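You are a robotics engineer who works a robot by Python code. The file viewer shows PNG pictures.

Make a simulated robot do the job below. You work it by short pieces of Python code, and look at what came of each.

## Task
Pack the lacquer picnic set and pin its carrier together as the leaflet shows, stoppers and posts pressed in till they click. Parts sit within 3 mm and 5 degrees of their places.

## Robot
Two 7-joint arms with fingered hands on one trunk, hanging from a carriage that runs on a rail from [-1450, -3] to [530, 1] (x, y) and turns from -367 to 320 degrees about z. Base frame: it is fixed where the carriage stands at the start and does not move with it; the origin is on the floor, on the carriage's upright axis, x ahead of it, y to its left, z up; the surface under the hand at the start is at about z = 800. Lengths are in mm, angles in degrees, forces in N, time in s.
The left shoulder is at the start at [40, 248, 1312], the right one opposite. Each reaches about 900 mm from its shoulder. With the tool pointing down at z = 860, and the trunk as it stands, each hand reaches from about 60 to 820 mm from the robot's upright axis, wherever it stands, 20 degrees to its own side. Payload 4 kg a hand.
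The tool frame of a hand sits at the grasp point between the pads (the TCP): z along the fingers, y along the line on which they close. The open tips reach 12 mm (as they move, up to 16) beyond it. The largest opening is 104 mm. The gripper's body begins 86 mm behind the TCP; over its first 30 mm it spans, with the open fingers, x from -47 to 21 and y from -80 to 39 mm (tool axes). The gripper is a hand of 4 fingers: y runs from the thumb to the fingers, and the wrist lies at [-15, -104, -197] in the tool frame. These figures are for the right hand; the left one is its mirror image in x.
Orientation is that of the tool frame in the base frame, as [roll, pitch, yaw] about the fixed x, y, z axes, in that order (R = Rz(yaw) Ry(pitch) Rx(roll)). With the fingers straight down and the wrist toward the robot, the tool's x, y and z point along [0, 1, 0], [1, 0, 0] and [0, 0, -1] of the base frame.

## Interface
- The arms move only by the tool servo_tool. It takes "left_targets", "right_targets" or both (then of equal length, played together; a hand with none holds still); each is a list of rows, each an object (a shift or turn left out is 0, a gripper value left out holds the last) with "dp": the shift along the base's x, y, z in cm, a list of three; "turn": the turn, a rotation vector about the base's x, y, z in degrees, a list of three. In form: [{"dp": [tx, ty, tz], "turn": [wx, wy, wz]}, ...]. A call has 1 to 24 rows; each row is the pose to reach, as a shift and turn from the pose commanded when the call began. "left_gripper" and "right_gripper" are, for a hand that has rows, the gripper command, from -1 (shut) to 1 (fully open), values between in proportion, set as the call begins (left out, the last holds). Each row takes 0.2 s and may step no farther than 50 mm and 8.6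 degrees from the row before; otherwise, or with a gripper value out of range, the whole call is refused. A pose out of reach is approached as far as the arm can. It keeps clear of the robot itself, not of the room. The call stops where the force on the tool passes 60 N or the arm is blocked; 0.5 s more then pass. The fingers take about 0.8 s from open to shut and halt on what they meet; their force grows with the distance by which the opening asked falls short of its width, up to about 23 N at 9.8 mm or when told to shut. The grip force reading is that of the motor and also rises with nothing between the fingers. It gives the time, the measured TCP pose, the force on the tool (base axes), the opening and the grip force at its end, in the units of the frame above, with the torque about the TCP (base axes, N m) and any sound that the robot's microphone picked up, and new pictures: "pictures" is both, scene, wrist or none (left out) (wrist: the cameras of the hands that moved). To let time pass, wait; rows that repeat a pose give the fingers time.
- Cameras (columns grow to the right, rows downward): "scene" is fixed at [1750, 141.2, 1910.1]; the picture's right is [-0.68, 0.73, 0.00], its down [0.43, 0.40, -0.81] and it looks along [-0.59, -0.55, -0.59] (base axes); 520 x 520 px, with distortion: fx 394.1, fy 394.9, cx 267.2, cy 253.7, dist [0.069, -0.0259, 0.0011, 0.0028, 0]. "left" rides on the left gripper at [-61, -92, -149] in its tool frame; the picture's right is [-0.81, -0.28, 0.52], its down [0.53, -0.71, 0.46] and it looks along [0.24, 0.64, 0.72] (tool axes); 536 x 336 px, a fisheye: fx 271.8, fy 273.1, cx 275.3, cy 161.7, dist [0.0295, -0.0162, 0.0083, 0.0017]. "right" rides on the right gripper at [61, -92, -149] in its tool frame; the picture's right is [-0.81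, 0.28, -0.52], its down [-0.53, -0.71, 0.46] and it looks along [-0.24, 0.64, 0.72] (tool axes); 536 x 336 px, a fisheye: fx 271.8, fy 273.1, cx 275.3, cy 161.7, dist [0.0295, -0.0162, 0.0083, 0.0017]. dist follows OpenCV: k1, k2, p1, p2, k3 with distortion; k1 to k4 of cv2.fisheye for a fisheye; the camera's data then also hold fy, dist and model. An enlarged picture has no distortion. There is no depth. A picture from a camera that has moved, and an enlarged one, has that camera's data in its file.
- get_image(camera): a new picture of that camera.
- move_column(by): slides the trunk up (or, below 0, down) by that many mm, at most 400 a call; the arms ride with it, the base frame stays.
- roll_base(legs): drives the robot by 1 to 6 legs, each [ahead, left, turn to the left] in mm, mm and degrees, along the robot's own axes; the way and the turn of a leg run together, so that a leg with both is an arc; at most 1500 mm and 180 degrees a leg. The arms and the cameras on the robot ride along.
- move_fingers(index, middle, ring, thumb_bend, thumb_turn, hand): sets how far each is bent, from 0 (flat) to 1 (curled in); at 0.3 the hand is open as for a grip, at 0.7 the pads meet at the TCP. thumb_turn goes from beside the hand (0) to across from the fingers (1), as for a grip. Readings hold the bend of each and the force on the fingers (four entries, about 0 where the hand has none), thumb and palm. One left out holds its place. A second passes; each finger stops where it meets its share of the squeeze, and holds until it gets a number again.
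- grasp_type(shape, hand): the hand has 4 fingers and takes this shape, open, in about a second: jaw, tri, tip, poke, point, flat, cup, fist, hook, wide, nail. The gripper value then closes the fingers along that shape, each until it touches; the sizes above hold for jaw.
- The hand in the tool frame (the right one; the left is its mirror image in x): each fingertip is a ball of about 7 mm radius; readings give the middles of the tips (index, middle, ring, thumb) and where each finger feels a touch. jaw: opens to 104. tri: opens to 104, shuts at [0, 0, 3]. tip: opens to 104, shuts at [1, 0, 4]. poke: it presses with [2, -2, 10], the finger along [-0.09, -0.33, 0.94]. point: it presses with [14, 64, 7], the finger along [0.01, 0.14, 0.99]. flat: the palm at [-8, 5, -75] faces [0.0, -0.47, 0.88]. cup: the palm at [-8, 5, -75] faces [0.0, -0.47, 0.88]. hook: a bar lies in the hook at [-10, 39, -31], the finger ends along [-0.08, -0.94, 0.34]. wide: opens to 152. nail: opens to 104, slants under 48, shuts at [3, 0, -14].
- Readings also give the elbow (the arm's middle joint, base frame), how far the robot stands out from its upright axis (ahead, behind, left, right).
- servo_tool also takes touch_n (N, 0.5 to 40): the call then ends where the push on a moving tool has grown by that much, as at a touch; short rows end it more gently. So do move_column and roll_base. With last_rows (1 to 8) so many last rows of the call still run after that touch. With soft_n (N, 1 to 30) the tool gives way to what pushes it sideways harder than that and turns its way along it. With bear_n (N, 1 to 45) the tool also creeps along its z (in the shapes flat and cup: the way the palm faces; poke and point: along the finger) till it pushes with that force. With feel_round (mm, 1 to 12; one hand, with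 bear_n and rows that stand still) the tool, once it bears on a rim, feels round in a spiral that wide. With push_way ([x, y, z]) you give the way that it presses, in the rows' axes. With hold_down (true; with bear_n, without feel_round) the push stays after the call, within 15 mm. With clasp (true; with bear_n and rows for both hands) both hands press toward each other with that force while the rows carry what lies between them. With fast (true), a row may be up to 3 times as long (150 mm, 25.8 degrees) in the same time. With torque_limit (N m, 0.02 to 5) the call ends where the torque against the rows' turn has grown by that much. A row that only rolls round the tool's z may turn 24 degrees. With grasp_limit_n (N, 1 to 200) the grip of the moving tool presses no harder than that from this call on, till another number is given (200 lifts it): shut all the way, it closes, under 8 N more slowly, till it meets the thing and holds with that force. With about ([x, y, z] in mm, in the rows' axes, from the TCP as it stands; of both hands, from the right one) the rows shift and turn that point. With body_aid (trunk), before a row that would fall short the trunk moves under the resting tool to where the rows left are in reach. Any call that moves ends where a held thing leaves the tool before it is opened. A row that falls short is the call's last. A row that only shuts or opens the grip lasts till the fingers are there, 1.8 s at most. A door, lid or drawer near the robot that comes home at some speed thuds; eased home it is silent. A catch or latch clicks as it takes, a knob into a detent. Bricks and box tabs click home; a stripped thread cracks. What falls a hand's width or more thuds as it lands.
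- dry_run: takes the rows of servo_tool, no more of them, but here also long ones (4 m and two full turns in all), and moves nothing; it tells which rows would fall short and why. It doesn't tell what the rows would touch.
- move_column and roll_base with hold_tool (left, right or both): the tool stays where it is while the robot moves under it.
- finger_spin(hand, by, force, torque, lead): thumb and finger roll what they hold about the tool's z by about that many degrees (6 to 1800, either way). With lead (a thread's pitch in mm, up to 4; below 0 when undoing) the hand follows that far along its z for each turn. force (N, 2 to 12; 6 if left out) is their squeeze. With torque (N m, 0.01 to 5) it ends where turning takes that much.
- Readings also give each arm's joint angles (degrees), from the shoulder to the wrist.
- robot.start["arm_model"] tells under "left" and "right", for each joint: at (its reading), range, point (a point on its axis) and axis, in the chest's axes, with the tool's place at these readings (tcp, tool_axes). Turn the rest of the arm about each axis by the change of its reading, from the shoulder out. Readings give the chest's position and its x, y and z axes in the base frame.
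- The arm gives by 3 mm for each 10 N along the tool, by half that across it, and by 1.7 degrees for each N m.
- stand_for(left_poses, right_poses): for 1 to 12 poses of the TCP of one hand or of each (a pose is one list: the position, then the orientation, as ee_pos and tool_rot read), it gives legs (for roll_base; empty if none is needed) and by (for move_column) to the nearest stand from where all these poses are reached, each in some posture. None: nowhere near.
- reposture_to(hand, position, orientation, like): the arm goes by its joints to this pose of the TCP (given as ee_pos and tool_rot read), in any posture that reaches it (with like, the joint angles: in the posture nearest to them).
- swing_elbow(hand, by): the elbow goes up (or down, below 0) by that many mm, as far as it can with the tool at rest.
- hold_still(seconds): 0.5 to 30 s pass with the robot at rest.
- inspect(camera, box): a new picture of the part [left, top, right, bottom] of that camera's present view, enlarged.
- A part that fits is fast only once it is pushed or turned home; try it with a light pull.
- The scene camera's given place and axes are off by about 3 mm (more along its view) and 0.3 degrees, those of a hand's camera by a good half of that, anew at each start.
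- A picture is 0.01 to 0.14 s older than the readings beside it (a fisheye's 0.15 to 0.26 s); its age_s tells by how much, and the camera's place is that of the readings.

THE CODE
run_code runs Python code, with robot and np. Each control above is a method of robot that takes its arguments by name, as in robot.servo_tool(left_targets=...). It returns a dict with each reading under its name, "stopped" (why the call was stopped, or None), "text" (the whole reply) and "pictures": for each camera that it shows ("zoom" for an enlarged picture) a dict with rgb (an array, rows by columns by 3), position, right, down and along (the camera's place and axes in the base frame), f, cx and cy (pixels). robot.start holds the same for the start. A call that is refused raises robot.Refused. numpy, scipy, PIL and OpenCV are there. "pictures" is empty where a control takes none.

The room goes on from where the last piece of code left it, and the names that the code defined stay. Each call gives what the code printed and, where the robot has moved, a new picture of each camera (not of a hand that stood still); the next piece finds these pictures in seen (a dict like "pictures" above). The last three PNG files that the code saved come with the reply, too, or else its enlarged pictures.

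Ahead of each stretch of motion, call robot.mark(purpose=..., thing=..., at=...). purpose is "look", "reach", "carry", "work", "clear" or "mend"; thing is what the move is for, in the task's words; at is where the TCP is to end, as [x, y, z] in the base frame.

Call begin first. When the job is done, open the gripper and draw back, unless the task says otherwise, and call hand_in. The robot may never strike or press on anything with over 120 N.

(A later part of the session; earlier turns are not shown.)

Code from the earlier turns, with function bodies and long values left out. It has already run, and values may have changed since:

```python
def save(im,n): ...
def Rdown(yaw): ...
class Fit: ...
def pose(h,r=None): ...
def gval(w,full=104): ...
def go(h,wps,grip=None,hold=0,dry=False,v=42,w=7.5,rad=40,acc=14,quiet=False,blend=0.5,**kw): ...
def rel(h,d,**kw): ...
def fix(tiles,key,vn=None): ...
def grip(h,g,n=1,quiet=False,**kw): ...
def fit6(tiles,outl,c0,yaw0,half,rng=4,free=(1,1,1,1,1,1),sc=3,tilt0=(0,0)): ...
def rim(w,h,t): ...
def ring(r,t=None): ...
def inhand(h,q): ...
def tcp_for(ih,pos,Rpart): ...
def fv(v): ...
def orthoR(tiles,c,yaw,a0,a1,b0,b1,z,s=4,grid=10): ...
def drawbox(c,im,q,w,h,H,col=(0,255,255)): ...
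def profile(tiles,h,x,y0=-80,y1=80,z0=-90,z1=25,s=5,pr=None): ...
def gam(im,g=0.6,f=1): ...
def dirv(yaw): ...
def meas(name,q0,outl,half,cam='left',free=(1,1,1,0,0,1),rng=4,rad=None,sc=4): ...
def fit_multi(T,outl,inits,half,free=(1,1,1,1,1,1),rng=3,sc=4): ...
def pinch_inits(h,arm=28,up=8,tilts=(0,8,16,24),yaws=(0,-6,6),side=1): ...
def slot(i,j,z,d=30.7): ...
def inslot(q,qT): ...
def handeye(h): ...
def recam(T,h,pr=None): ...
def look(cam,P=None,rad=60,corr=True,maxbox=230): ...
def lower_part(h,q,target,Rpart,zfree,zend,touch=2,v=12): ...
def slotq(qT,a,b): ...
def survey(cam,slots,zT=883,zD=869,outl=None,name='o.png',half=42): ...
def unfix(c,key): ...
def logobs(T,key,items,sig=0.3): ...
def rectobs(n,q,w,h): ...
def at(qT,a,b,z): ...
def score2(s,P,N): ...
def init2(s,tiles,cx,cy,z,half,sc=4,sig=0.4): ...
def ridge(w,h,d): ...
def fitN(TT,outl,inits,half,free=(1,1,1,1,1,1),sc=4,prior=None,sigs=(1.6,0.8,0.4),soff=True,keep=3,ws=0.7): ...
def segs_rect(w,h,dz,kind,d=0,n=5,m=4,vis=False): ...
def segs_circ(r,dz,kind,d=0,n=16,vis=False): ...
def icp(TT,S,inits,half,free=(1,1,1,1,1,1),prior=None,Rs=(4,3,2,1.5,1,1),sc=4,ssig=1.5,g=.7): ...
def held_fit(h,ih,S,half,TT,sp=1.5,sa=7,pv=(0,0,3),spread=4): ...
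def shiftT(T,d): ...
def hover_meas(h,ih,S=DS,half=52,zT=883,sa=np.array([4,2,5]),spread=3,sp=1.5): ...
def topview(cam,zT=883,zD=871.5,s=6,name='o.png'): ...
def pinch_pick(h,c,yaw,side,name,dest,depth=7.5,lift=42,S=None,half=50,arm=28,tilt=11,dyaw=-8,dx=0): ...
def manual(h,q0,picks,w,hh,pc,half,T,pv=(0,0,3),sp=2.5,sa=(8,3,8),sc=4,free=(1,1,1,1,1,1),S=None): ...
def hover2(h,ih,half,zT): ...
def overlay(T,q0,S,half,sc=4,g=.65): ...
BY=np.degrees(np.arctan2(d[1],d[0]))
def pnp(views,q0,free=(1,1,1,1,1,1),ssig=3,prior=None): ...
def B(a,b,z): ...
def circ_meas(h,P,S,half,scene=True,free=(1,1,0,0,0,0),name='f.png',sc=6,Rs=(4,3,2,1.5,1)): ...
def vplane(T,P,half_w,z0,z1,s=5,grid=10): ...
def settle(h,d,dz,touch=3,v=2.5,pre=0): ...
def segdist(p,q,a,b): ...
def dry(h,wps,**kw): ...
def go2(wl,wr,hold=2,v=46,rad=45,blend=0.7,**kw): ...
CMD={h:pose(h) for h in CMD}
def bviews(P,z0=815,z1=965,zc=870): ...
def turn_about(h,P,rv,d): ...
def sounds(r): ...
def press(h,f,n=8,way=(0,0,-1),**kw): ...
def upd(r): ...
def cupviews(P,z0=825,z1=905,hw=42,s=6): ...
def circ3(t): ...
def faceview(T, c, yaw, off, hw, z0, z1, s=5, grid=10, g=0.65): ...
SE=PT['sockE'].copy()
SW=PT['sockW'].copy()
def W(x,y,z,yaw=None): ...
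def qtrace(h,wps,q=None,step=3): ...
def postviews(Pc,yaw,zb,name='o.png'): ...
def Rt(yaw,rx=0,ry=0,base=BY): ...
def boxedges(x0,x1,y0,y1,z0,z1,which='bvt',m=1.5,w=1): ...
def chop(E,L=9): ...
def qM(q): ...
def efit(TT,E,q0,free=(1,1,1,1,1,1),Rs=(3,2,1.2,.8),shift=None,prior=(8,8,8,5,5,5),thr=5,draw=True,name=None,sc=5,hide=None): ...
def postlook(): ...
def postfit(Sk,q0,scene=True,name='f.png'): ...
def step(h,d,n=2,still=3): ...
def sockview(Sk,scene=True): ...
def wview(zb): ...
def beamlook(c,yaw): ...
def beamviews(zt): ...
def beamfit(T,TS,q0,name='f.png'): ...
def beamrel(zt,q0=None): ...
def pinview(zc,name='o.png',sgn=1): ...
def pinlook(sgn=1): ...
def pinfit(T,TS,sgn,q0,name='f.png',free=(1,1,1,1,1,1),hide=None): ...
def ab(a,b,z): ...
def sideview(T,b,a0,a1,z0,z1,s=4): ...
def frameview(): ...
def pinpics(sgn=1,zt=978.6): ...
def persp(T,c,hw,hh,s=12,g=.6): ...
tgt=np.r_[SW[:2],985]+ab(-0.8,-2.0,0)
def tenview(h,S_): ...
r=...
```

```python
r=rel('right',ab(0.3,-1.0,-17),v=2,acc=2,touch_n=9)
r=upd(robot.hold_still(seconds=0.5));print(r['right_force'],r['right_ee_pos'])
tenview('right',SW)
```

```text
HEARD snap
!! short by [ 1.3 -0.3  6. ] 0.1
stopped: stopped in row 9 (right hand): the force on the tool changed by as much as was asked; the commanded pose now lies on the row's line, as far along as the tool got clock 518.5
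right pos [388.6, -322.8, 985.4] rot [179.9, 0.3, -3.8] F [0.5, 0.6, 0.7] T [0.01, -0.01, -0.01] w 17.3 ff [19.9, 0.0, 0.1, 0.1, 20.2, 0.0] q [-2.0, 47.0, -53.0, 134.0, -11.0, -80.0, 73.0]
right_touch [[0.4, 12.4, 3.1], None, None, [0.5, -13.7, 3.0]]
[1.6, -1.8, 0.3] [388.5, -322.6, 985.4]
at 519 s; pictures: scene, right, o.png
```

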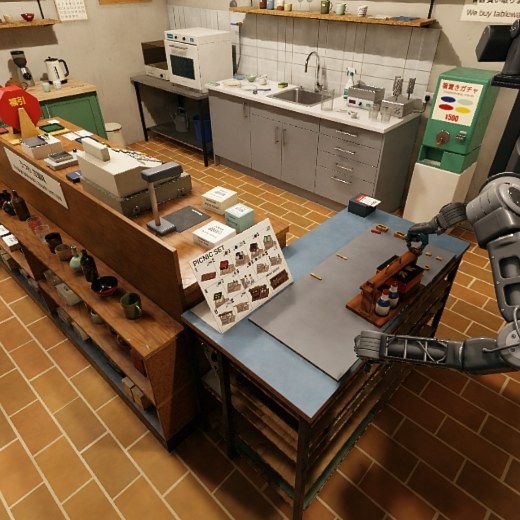

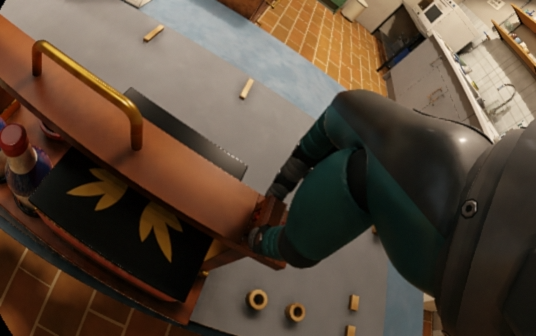

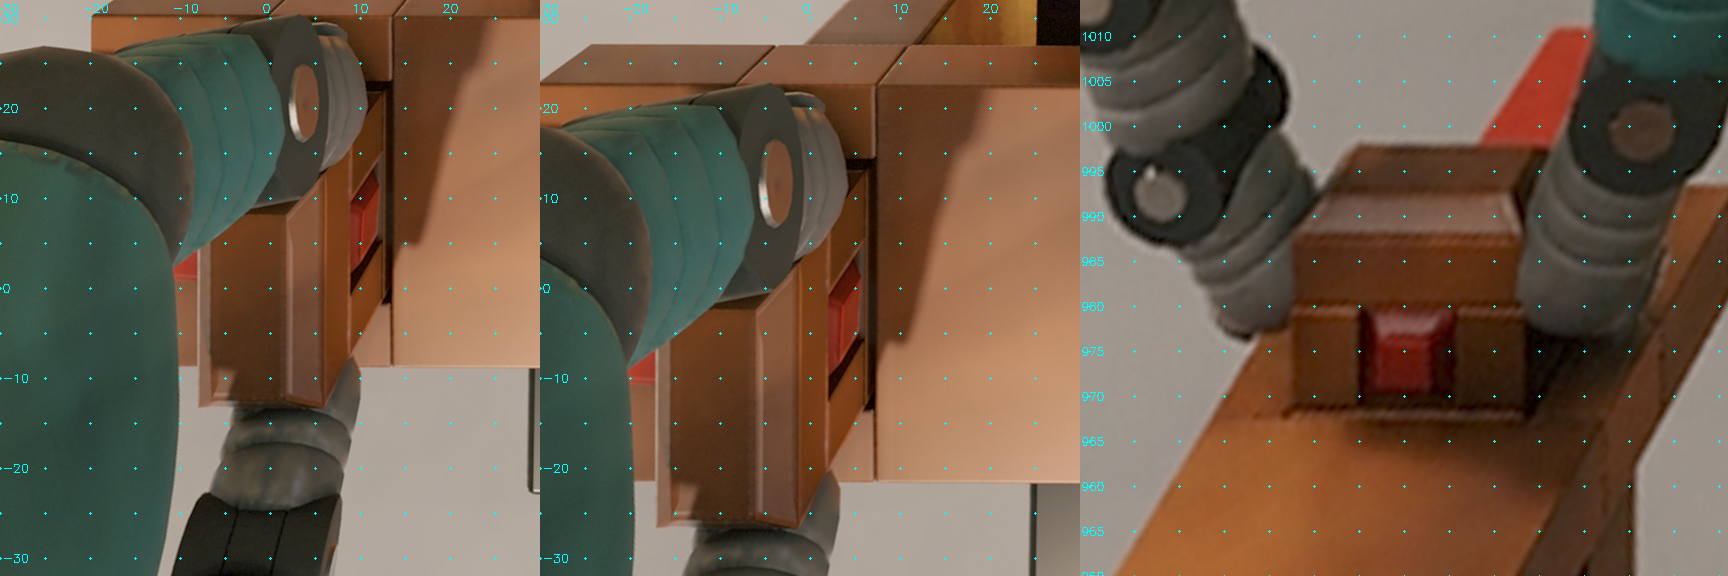

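```python
r=grip('right',gval(42),quiet=True);print(r['right_gripper_width'],r['right_finger forces'],r['right_force'])
robot.mark(purpose='mend',thing='post 1',at=list(np.round(B(150,0,985))))
print(CMD['left'][0],pose('left')[0]);CMD['left']=pose('left')
wl=[W(900,-220,990,-45),W(760,-310,1030,-15),(np.r_[SE[:2],1030],Rdown(BY)),(np.r_[SE[:2],1012],None)]
if dry('left',wl+[(np.r_[SE[:2],966],None)]):
    r=upd(robot.grasp_type(shape='tip',hand='left'))
    r=go('left',wl,grip=gval(42),hold=2,v=36,rad=30)
    r=upd(robot.hold_still(seconds=0.5));print(r['left_ee_pos'],r['left_fingertips'],CMD['left'][0])
    tenview('left',SE)
```

```text
41.0 [0.1, 0.1, 0.0, 0.0, 0.0, 0.0] [-0.3, 0.0, -0.2]
[ 950.77 -189.16  900.14] [ 950.  -188.5  899.2]
stopped: None clock 524.6
left pos [686.7, -342.9, 1011.7] rot [-179.9, 0.2, -3.6] F [-1.1, 0.4, -0.3] T [0.0, -0.03, 0.0] w 40.1 ff [0.1, 0.1, 0.1, 0.1, 0.0, 0.1] q [-25.0, 14.0, -20.0, 135.0, -8.0, -72.0, 19.0]
[686.8, -342.8, 1011.8] [[0.4, 26.3, 4.1], [9.3, -4.1, -46.6], [25.2, -7.3, -54.9], [-0.2, -28.9, 3.4]] [ 686.72438309 -342.24710862 1011.85      ]
at 525 s; pictures: scene, right, left, o.png
```

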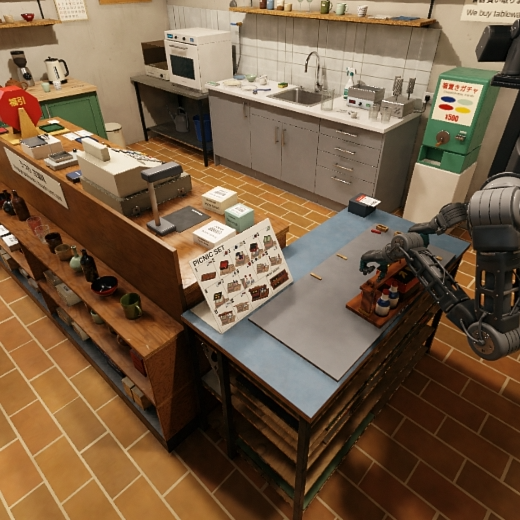

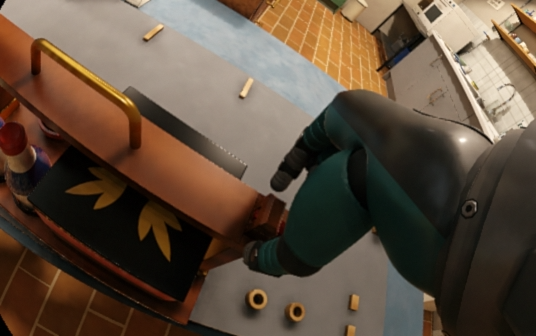

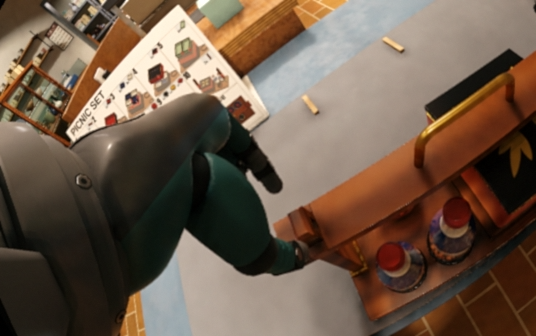

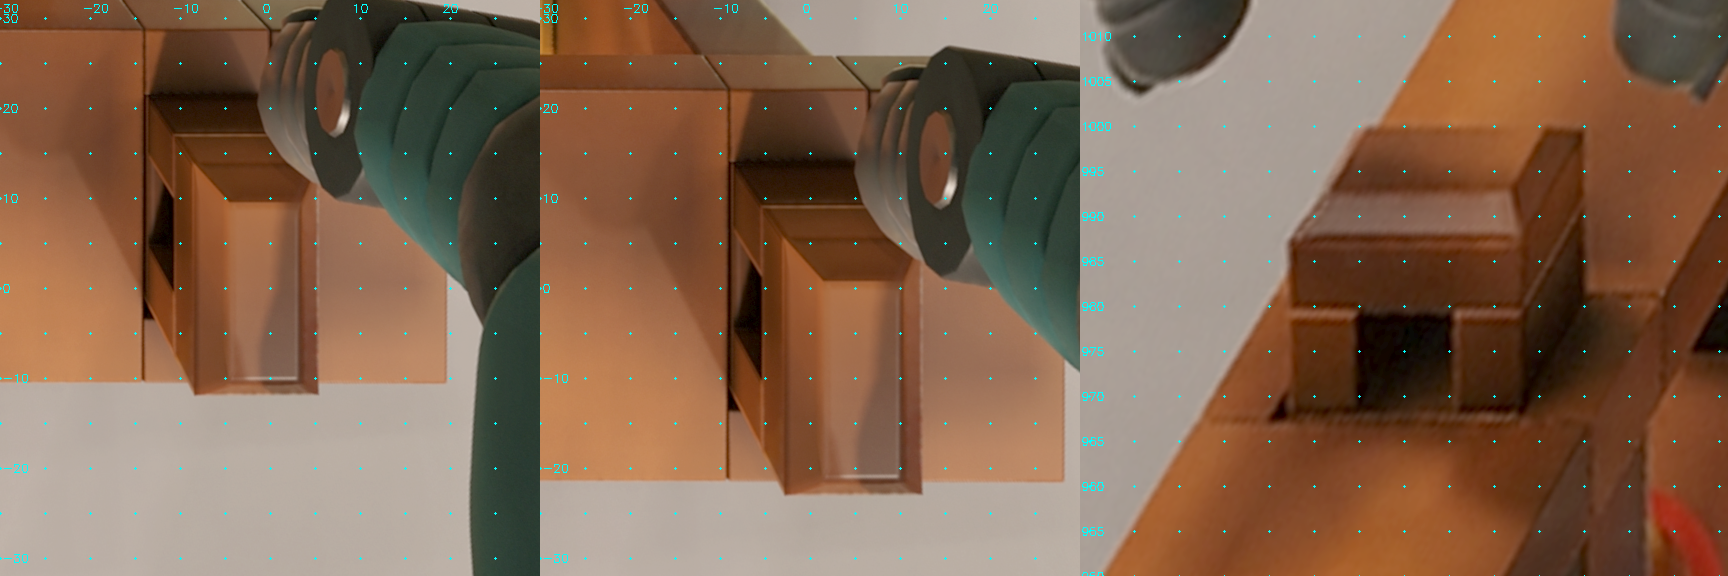

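```python
r=rel('left',ab(-1.3,0,-27),v=10,acc=5,hold=1)
r=upd(robot.hold_still(seconds=0.5));print(r['left_ee_pos'],CMD['left'][0])
tenview('left',SE)
```

```text
stopped: None clock 526.2
left pos [685.8, -342.3, 987.1] rot [-179.9, 0.1, -3.7] F [0.3, -0.3, -0.7] T [0.03, 0.02, 0.0] w 40.1 ff [0.0, 0.0, 0.1, 0.1, 0.0, 0.0] q [-26.0, 14.0, -20.0, 131.0, -9.0, -67.0, 20.0]
[685.9, -342.2, 987.2] [ 685.61351494 -342.23209758  985.975     ]
at 527 s; pictures: scene, left, o.png
```

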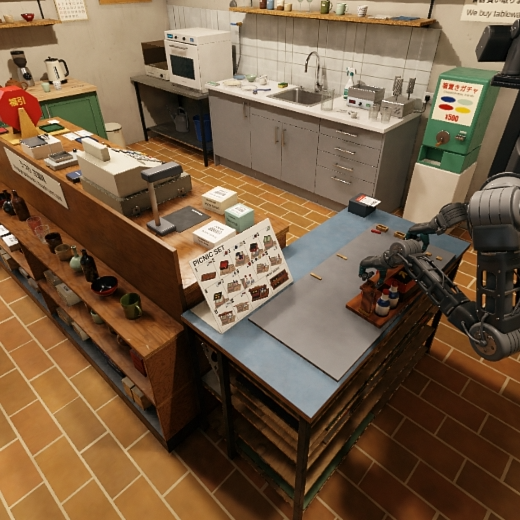

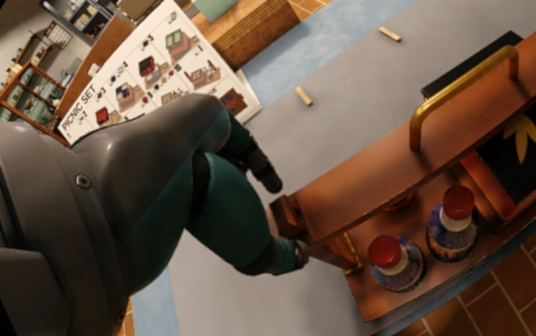

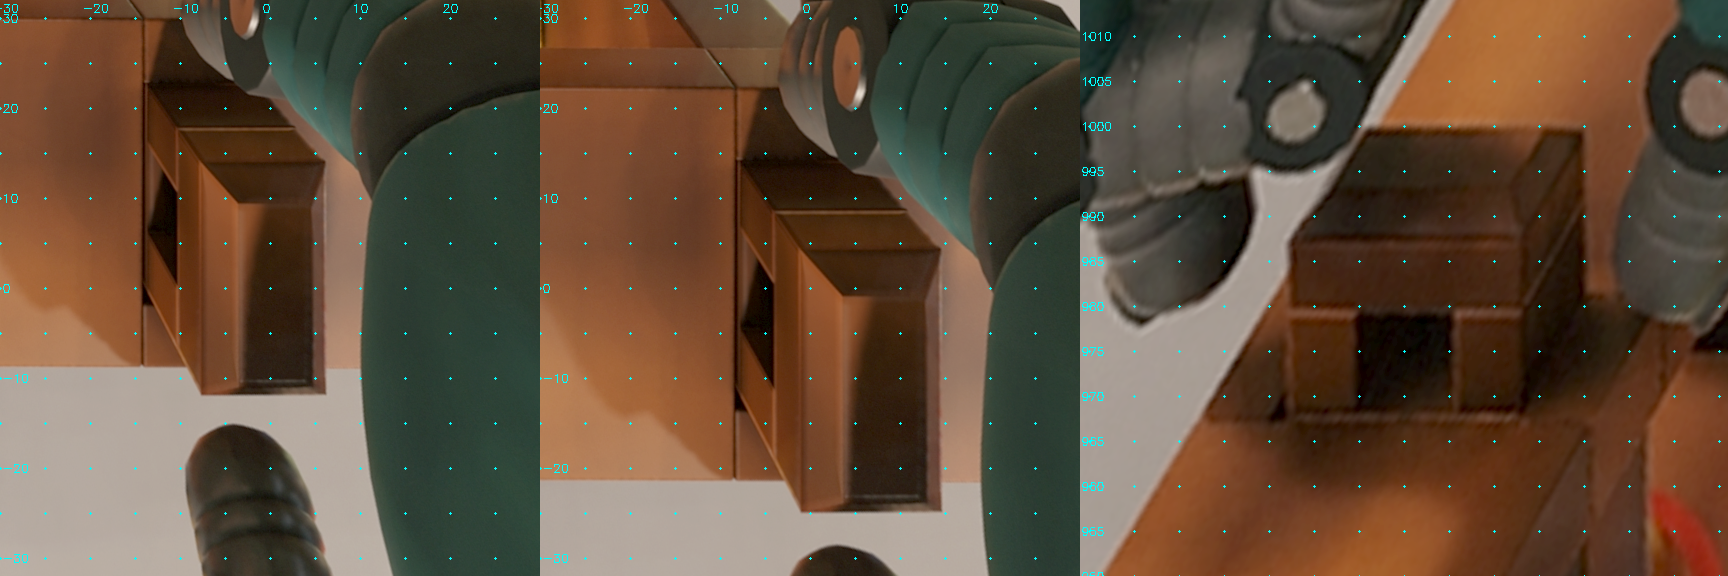

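```python
r=grip('left',-1,grasp_limit_n=20,quiet=True)
r=grip('left',-1,n=2)
if r['left_touch'][0] and r['left_touch'][3]:
    r=rel('left',[0,0,11],v=3,acc=3,blend=1.0,hold=1)
    TS=look('scene',np.r_[SE[:2],985],40,maxbox=70);im1=faceview(TS,SE,BY,7,36,950,1014,9,5)
    if 'heard' not in r:
        r=rel('left',ab(0,0,-18),v=2,acc=2,touch_n=9)
        r=upd(robot.hold_still(seconds=0.5));print(r['left_force'],r['left_ee_pos'])
    tenview('left',SE);save(im1,'v.png')
```

```text
stopped: None clock 528.9
left pos [686.2, -342.2, 987.0] rot [-180.0, 0.0, -3.6] F [1.8, -0.9, 0.9] T [-0.01, 0.0, 0.04] w 18.0 ff [18.9, 0.0, 0.0, 0.0, 18.9, 0.0] q [-26.0, 14.0, -20.0, 131.0, -9.0, -67.0, 20.0]
left_touch [[-1.6, 12.0, 4.3], None, None, [-0.9, -13.7, 2.7]]
 tips [[-1.2, 16.2, 4.0], [9.2, -3.0, -56.5], [25.0, -4.3, -65.4], [-1.5, -18.2, 3.0]] gf 20.0
stopped: None clock 530.0
left pos [686.8, -341.7, 998.8] rot [-180.0, 0.1, -3.6] F [0.0, -0.4, -2.5] T [-0.02, -0.01, 0.09] w 17.8 ff [19.0, 0.1, 0.0, 0.0, 18.8, 0.0] q [-26.0, 14.0, -20.0, 133.0, -9.0, -69.0, 20.0]
left_touch [[-1.9, 12.4, 4.0], None, None, [-1.3, -14.2, 3.6]]
HEARD pop, snap
!! short by [-0.3  0.2  5. ] 0.1
stopped: stopped in row 10 (left hand): the force on the tool changed by as much as was asked; the commanded pose now lies on the row's line, as far along as the tool got clock 532.6
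left pos [686.5, -341.5, 985.8] rot [-180.0, 0.0, -3.6] F [2.1, -1.5, -1.4] T [-0.07, -0.01, 0.01] w 18.2 ff [20.2, 0.0, 0.1, 0.0, 18.7, 0.0] q [-26.0, 14.0, -20.0, 131.0, -9.0, -67.0, 20.0]
left_touch [[-3.9, 12.1, 3.7], None, None, [-1.8, -13.8, 3.1]]
[2.5, -2.0, -1.1] [686.6, -341.5, 985.8]
at 533 s; pictures: scene, left, o.png, v.png
```

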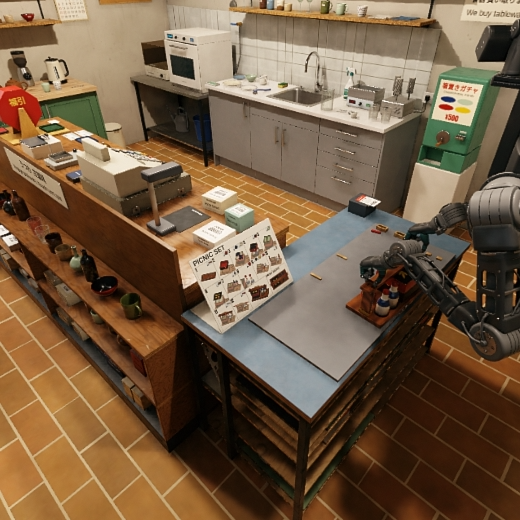

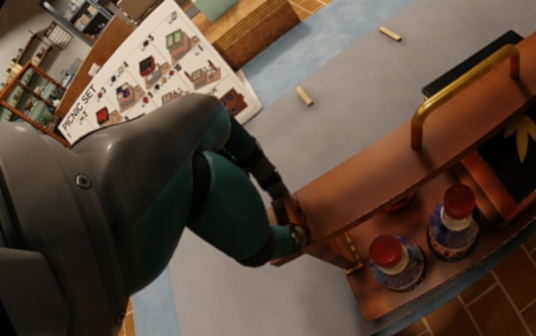

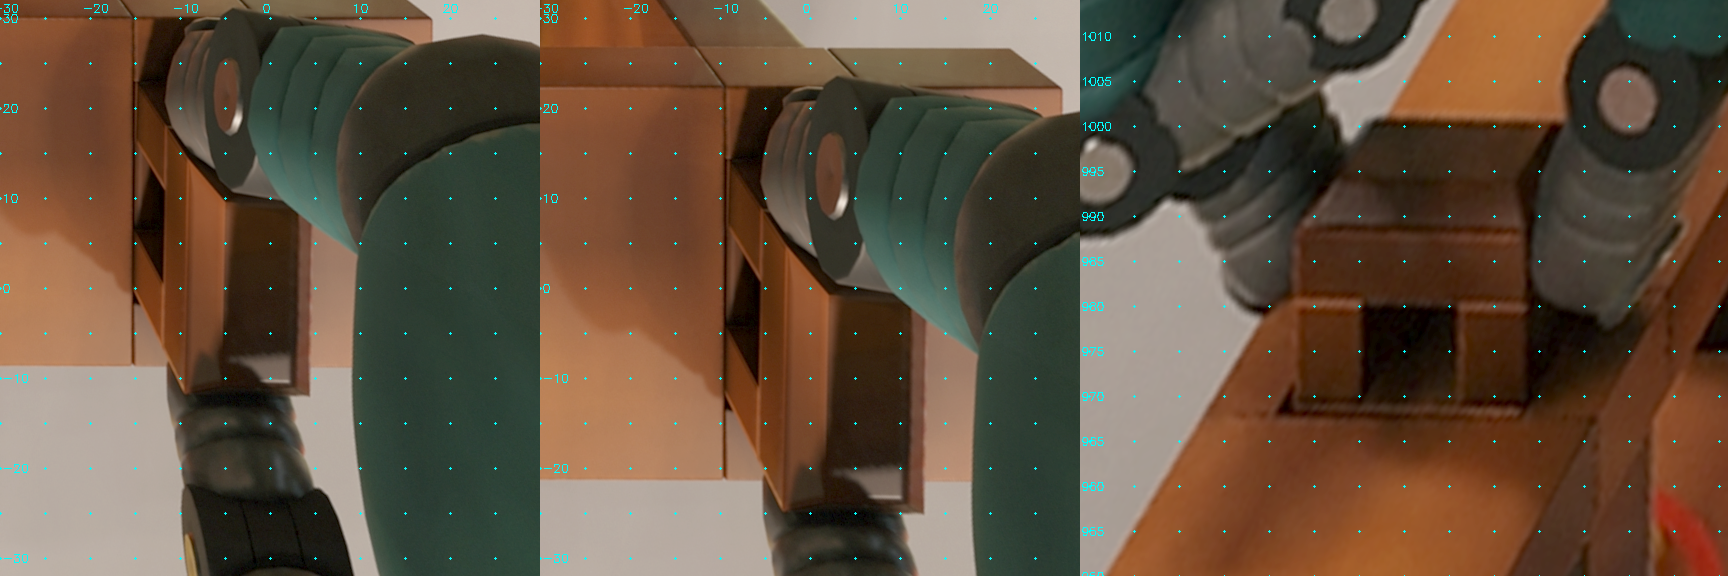

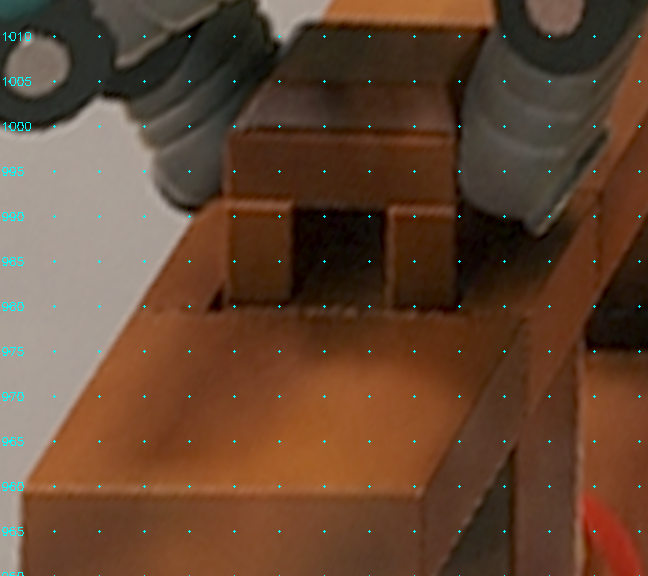

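```python
r=grip('left',gval(42),quiet=True);print(r['left_gripper_width'],r['left_finger forces'],r['left_force'])
r=upd(robot.hold_still(seconds=0.5));print(r['left_force'],r['left_ee_pos'],r['right_ee_pos'])
CMD['left']=pose('left');CMD['right']=pose('right')
def both():
    ims=[]
    for h,S_ in (('right',SW),('left',SE)):
        T=look(h,np.r_[S_[:2],978],36,maxbox=110);p=CMD[h][0]
        ims+=[gam(orthoR(T,p,BY,-25,25,-30,30,987.5,8,5)),gam(orthoR(T,p,BY,-25,25,-30,30,968.5,8,5))]
    save(np.hstack(ims),'o.png')
    save(np.hstack([faceview(look('scene',np.r_[S_[:2],980],40,maxbox=70),S_,BY,7,36,950,1014,9,5) for S_ in (SW,SE)]),'v.png')
both()
```

```text
41.0 [0.0, 0.0, 0.0, 0.1, 0.1, 0.0] [0.1, -0.1, 0.2]
[0.5, 0.1, 0.2] [686.8, -341.5, 985.6] [386.4, -322.9, 984.3]
at 535 s; pictures: scene, left, o.png, v.png
```

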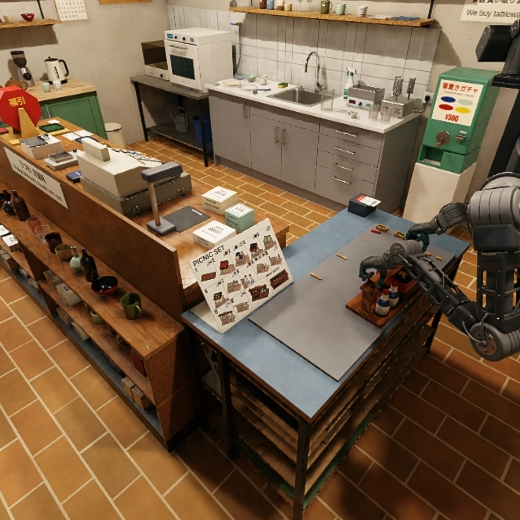

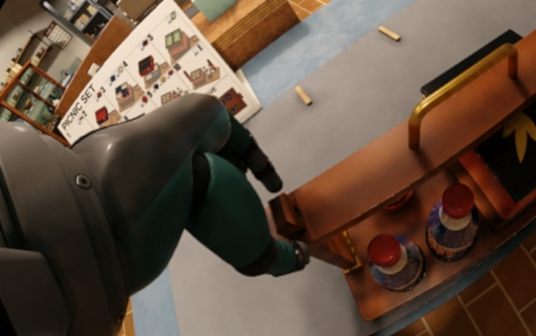

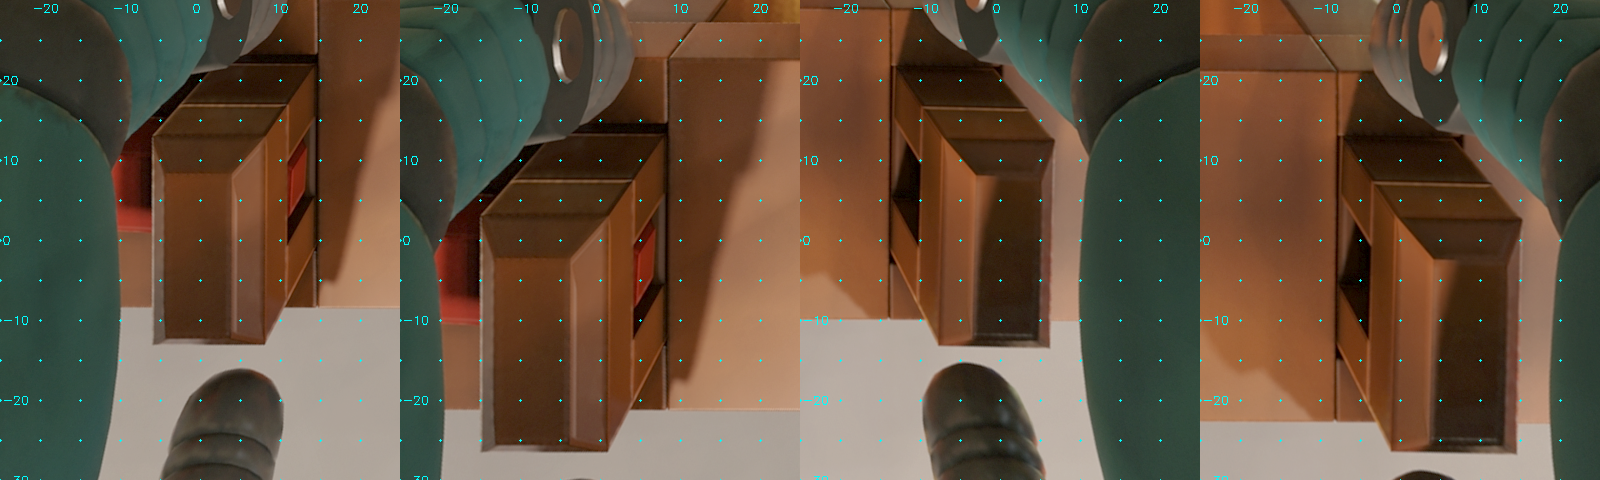

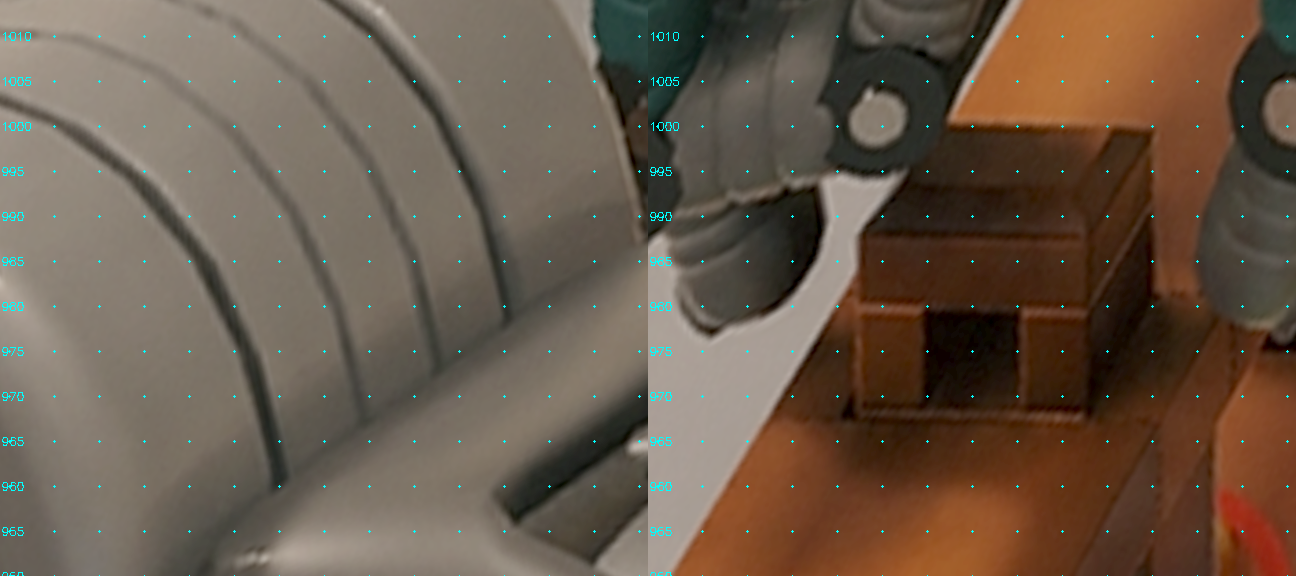

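```python
robot.mark(purpose='mend',thing='post 2',at=list(np.round(B(-150,0,985))))
r=grip('right',-1,grasp_limit_n=20,quiet=True)
r=grip('right',-1,n=2)
z0=r['right_ee_pos'][2];CMD['right']=pose('right')
def gaps():
    ims=[]
    for h,S_ in (('right',SW),('left',SE)):
        T=look(h,np.r_[S_[:2],975],36,maxbox=110)+look(h,np.r_[S_[:2],850],34,maxbox=110)
        ims+=[gam(orthoR(T,S_,BY,-18,18,-30,30,968.5,10,5)),gam(orthoR(T,S_,BY,-18,18,-30,30,848,10,5))]
    save(np.hstack(ims),'o.png')
if 'heard' not in r:
    r=rel('right',[0,0,10],v=2.5,acc=2.5,blend=1.0)
    if 'heard' not in r:
        r=rel('right',ab(-0.8,0,-8),v=2,acc=2,blend=1.0,touch_n=3)
        r=upd(robot.hold_still(seconds=0.5));print(r['right_force'],r['right_ee_pos'],r['right_touch'])
gaps()
```

```text
stopped: None clock 537.2
right pos [386.3, -323.0, 984.1] rot [179.9, 0.5, -3.8] F [-0.4, -1.5, 0.0] T [-0.03, -0.04, 0.0] w 16.1 ff [20.3, 0.0, 0.0, 0.1, 19.8, 0.0] q [-2.0, 47.0, -53.0, 134.0, -11.0, -80.0, 73.0]
right_touch [[0.9, 10.4, 3.9], None, None, [0.2, -14.5, 3.1]]
 tips [[1.2, 13.4, 3.7], [-9.7, -3.8, -55.9], [-25.4, -5.3, -63.6], [-0.9, -20.5, 3.1]] gf 20.2
stopped: None clock 538.6
right pos [386.4, -322.3, 994.3] rot [179.9, 0.5, -3.8] F [0.3, -0.6, -1.8] T [-0.02, 0.01, 0.02] w 16.1 ff [20.0, 0.1, 0.0, 0.1, 19.8, 0.1] q [-2.0, 47.0, -53.0, 135.0, -11.0, -82.0, 72.0]
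right_touch [[1.5, 10.7, 3.9], None, None, [0.7, -14.9, 2.3]]
stopped: None clock 540.1
right pos [387.3, -323.3, 985.0] rot [179.9, 0.5, -3.8] F [0.5, -0.4, -0.9] T [-0.05, 0.03, 0.0] w 16.1 ff [20.0, 0.1, 0.0, 0.0, 19.7, 0.1] q [-2.0, 47.0, -53.0, 134.0, -11.0, -80.0, 72.0]
right_touch [[1.2, 11.0, 3.9], None, None, [0.1, -15.4, 2.2]]
[0.5, -0.9, -2.5] [387.3, -323.3, 985.4] [[0.6, 10.4, 3.9], None, None, [0.1, -15.9, 3.1]]
at 541 s; pictures: scene, right, o.png
```

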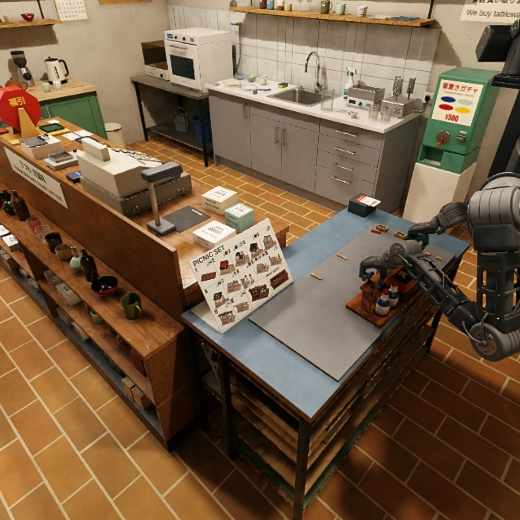

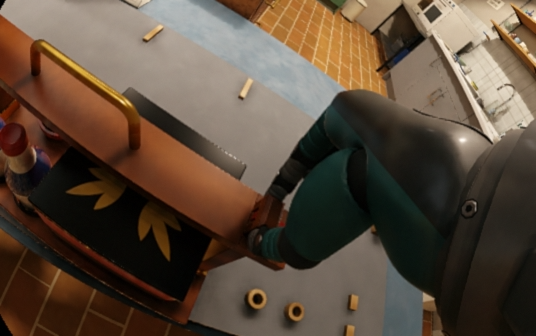

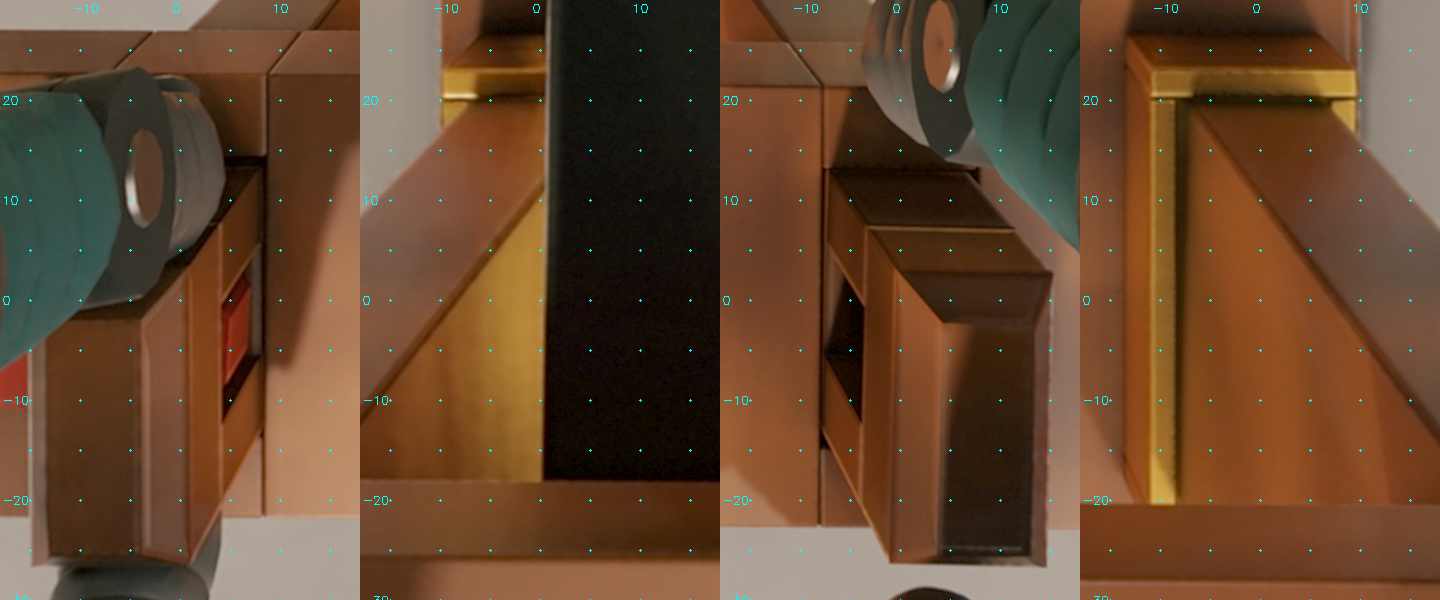

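```python
r=rel('right',ab(-0.4,0.3,-6),v=0.8,acc=0.8,touch_n=6.5)
print(r['right_force'])
gaps()
```

```text
HEARD snap
!! short by [-0.4 -2.3  4.6] 0.0
stopped: stopped in row 8 (right hand): the force on the tool changed by as much as was asked; the commanded pose now lies on the row's line, as far along as the tool got clock 542.9
right pos [386.5, -325.3, 983.6] rot [179.9, 0.5, -3.8] F [-1.3, -1.9, 0.3] T [-0.01, 0.05, -0.02] w 16.3 ff [21.6, 0.1, 0.0, 0.0, 19.8, 0.0] q [-2.0, 47.0, -53.0, 134.0, -12.0, -80.0, 73.0]
right_touch [[0.7, 11.5, 3.2], None, None, [0.0, -15.0, 3.6]]
[-1.3, -1.9, 0.3]
at 543 s; pictures: scene, o.png
```

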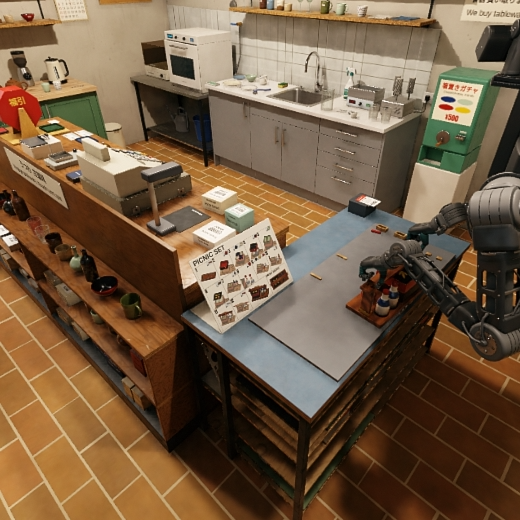

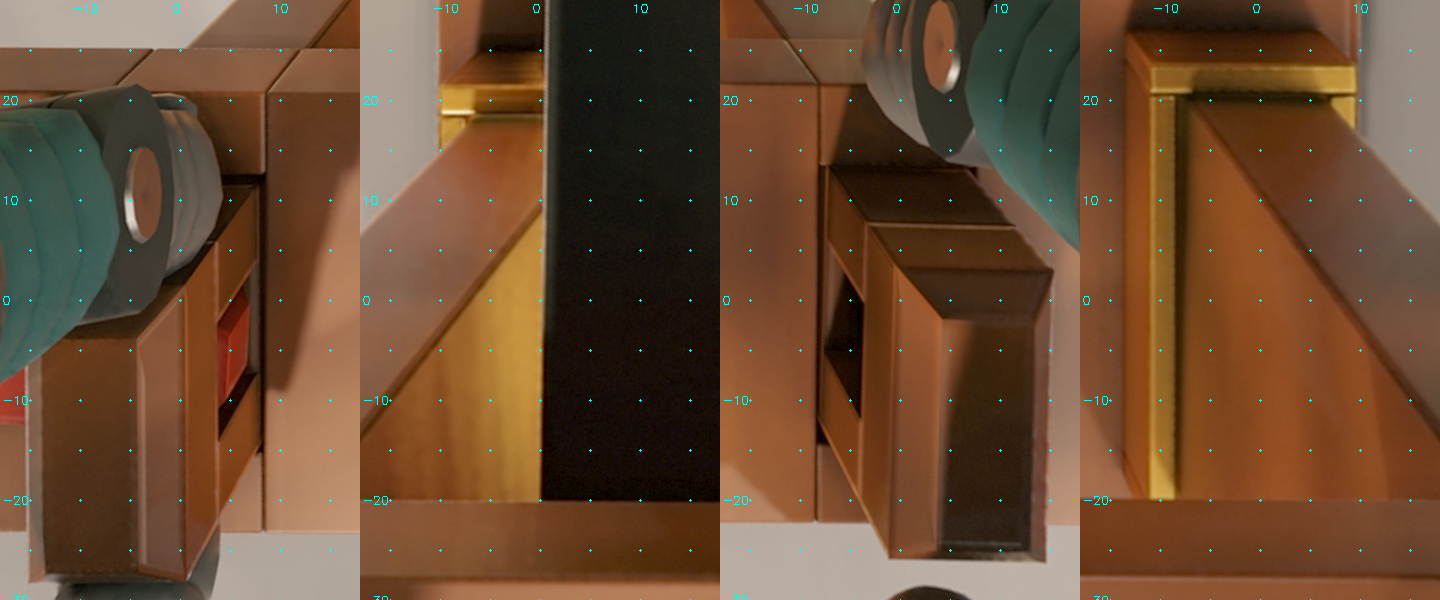

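```python
r=grip('right',gval(42),quiet=True);print(r['right_gripper_width'],r['right_finger forces'],r['right_force']);CMD['right']=pose('right')
if 'heard' not in r:
    robot.mark(purpose='mend',thing='beam',at=list(np.round(B(166,0,966))))
    r=grip('left',gval(58),quiet=True);CMD['left']=pose('left')
    r=go('left',[(CMD['left'][0]+ab(14,-0.6,-8),None),(CMD['left'][0]+ab(17,-0.8,-19.5),None)],v=8,acc=4,rad=5,hold=1)
    r=upd(robot.hold_still(seconds=0.5));print(r['left_ee_pos'],r['left_fingertips'],CMD['left'][0])
    T=look('left',B(160,0,965),40,maxbox=110);TS=look('scene',B(165,0,968),45,maxbox=70)
    save(np.hstack([gam(orthoR(T,CMD['left'][0],BY,-35,25,-36,36,968.5,8,5)),faceview(TS,SE,BY,17,45,935,1007,8,5)]),'o.png')
```

```text
43.5 [0.0, 0.0, 0.1, 0.0, 0.0, 0.0] [0.3, 0.1, -0.1]
stopped: None clock 546.6
left pos [701.9, -343.6, 964.9] rot [-179.9, 0.2, -3.8] F [0.4, -0.6, 0.1] T [-0.01, 0.03, 0.0] w 57.0 ff [0.1, 0.0, 0.1, 0.1, 0.1, 0.0] q [-27.0, 15.0, -18.0, 128.0, -6.0, -63.0, 20.0]
[701.8, -343.6, 965.1] [[-0.2, 35.5, 4.7], [9.0, -3.8, -47.2], [24.9, -7.2, -55.5], [0.2, -36.1, 2.2]] [ 702.80718226 -343.49131199  965.5       ]
at 547 s; pictures: scene, right, left, o.png
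```

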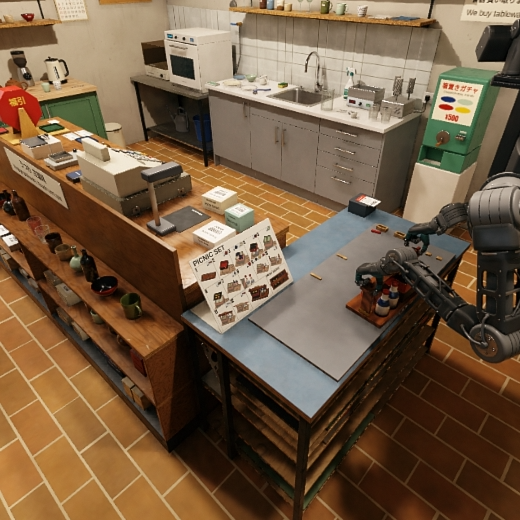

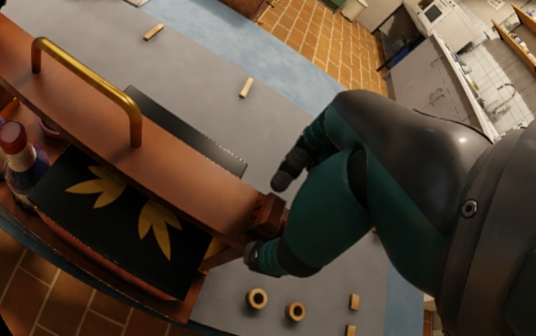

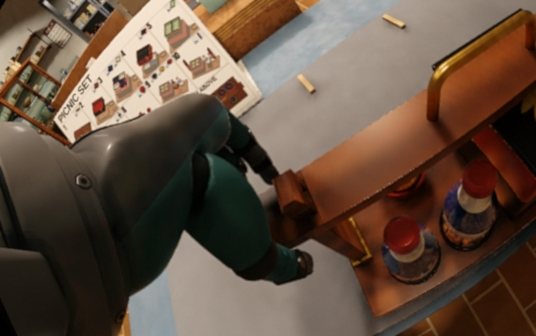

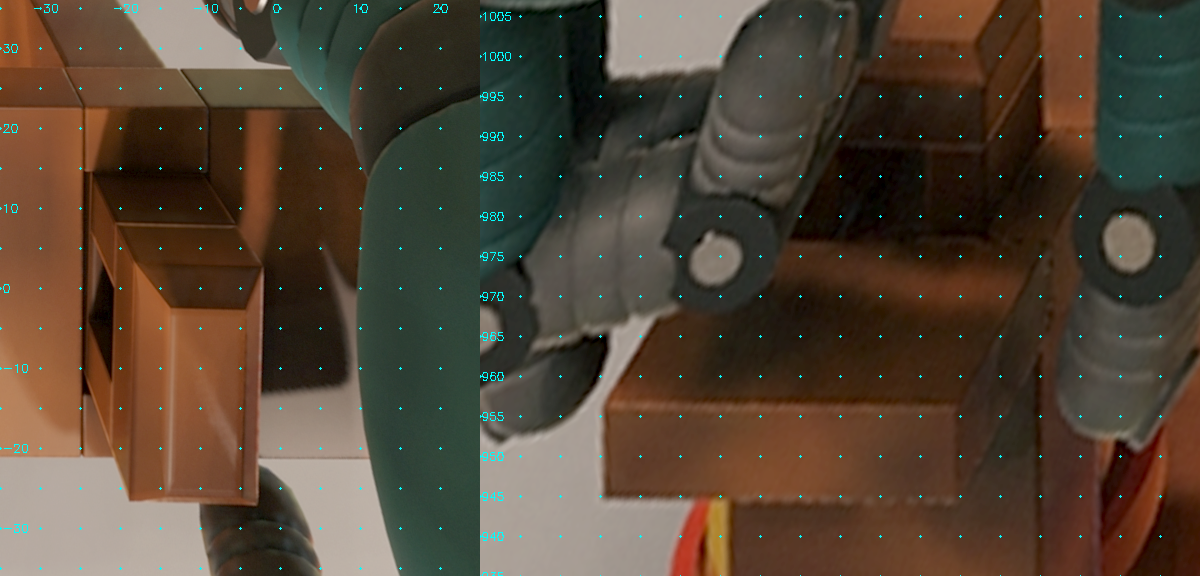

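```python
r=grip('left',-1,grasp_limit_n=2.5,quiet=True)
r=grip('left',-1,n=1)
if 'heard' not in r:
    r=rel('left',ab(-0.3,0,9.5),v=2.5,acc=2.5,blend=1.0,touch_n=2.5)
    TS=look('scene',B(165,0,975),45,maxbox=70);im1=faceview(TS,SE,BY,30,45,935,1007,8,5)
    if 'heard' not in r:
        r=rel('left',ab(0.3,0,-9.3),v=2,acc=2,blend=1.0,touch_n=1.5)
        r=grip('left',gval(60),quiet=True);print(r['left_gripper_width'],r['left_finger forces'],r['left_force'])
    TS=look('scene',B(165,0,968),45,maxbox=70);save(np.hstack([im1,faceview(TS,SE,BY,30,45,935,1007,8,5)]),'v.png')
```

```text
stopped: None clock 548.8
left pos [701.7, -343.5, 964.8] rot [-179.9, 0.2, -3.8] F [0.3, 0.4, -0.5] T [0.05, -0.01, 0.01] w 40.4 ff [2.8, 0.0, 0.1, 0.0, 2.6, 0.0] q [-27.0, 15.0, -18.0, 128.0, -6.0, -63.0, 20.0]
left_touch [[0.5, 21.1, 3.9], None, None, [-0.3, -22.6, 3.9]]
 tips [[0.1, 27.0, 4.2], [8.2, -3.5, -52.0], [24.4, -5.9, -58.9], [-0.2, -29.0, 2.8]] gf 2.6
stopped: None clock 550.5
left pos [702.7, -343.5, 974.6] rot [-179.9, 0.2, -3.8] F [-1.8, 0.4, -1.4] T [-0.01, 0.01, 0.0] w 40.4 ff [2.6, 0.0, 0.1, 0.0, 2.7, 0.0] q [-27.0, 16.0, -18.0, 130.0, -6.0, -64.0, 19.0]
left_touch [[-0.2, 20.5, 4.0], None, None, [-0.4, -23.2, 2.8]]
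HEARD pop, pop
stopped: None clock 552.0
left pos [703.5, -343.3, 964.6] rot [-179.9, 0.2, -3.8] F [-0.3, -0.2, -1.4] T [-0.03, -0.03, 0.01] w 40.4 ff [2.8, 0.1, 0.0, 0.1, 2.6, 0.0] q [-27.0, 16.0, -18.0, 128.0, -6.0, -63.0, 19.0]
left_touch [[-0.4, 21.3, 4.3], None, None, [-0.1, -23.1, 2.9]]
59.1 [0.0, 0.0, 0.1, 0.1, 0.0, 0.0] [-0.3, -0.5, -0.2]
at 553 s; pictures: scene, v.png
```

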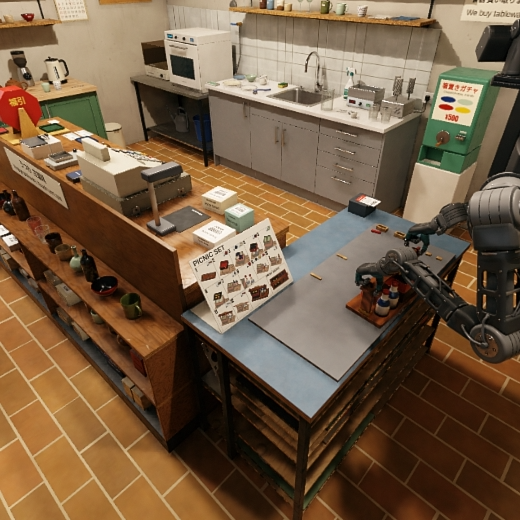

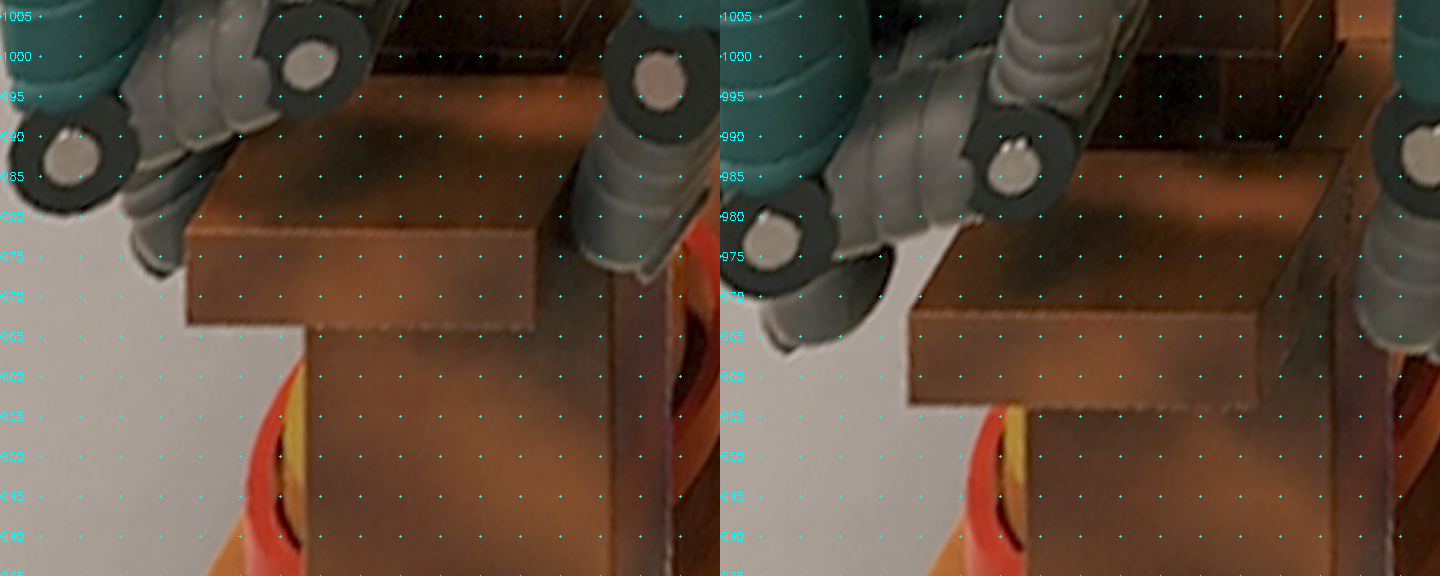

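```python
robot.mark(purpose='mend',thing='post 1',at=list(np.round(B(150,0,985))))
CMD['left']=pose('left');p0=CMD['left'][0]
r=go('left',[(p0+ab(-3,0.3,12),None),(np.r_[SE[:2],985.5]+ab(-0.3,0,0),Rdown(BY))],v=8,acc=4,rad=5,hold=1)
r=grip('left',gval(38),quiet=True)
r=upd(robot.hold_still(seconds=0.5));print(r['left_ee_pos'],r['left_fingertips'],CMD['left'][0])
CMD['right']=pose('right')
both()
```

```text
stopped: None clock 554.4
left pos [686.8, -340.1, 986.3] rot [179.9, 0.0, -3.6] F [1.0, 0.2, 0.1] T [0.02, 0.0, -0.01] w 59.1 ff [0.0, 0.0, 0.1, 0.0, 0.1, 0.1] q [-26.0, 14.0, -20.0, 131.0, -9.0, -67.0, 20.0]
[687.0, -340.0, 986.1] [[0.4, 25.8, 3.6], [8.6, -4.0, -47.4], [25.5, -7.0, -54.7], [0.6, -27.2, 3.3]] [ 686.62468849 -340.83754168  985.9       ]
at 556 s; pictures: scene, left, o.png, v.png
```

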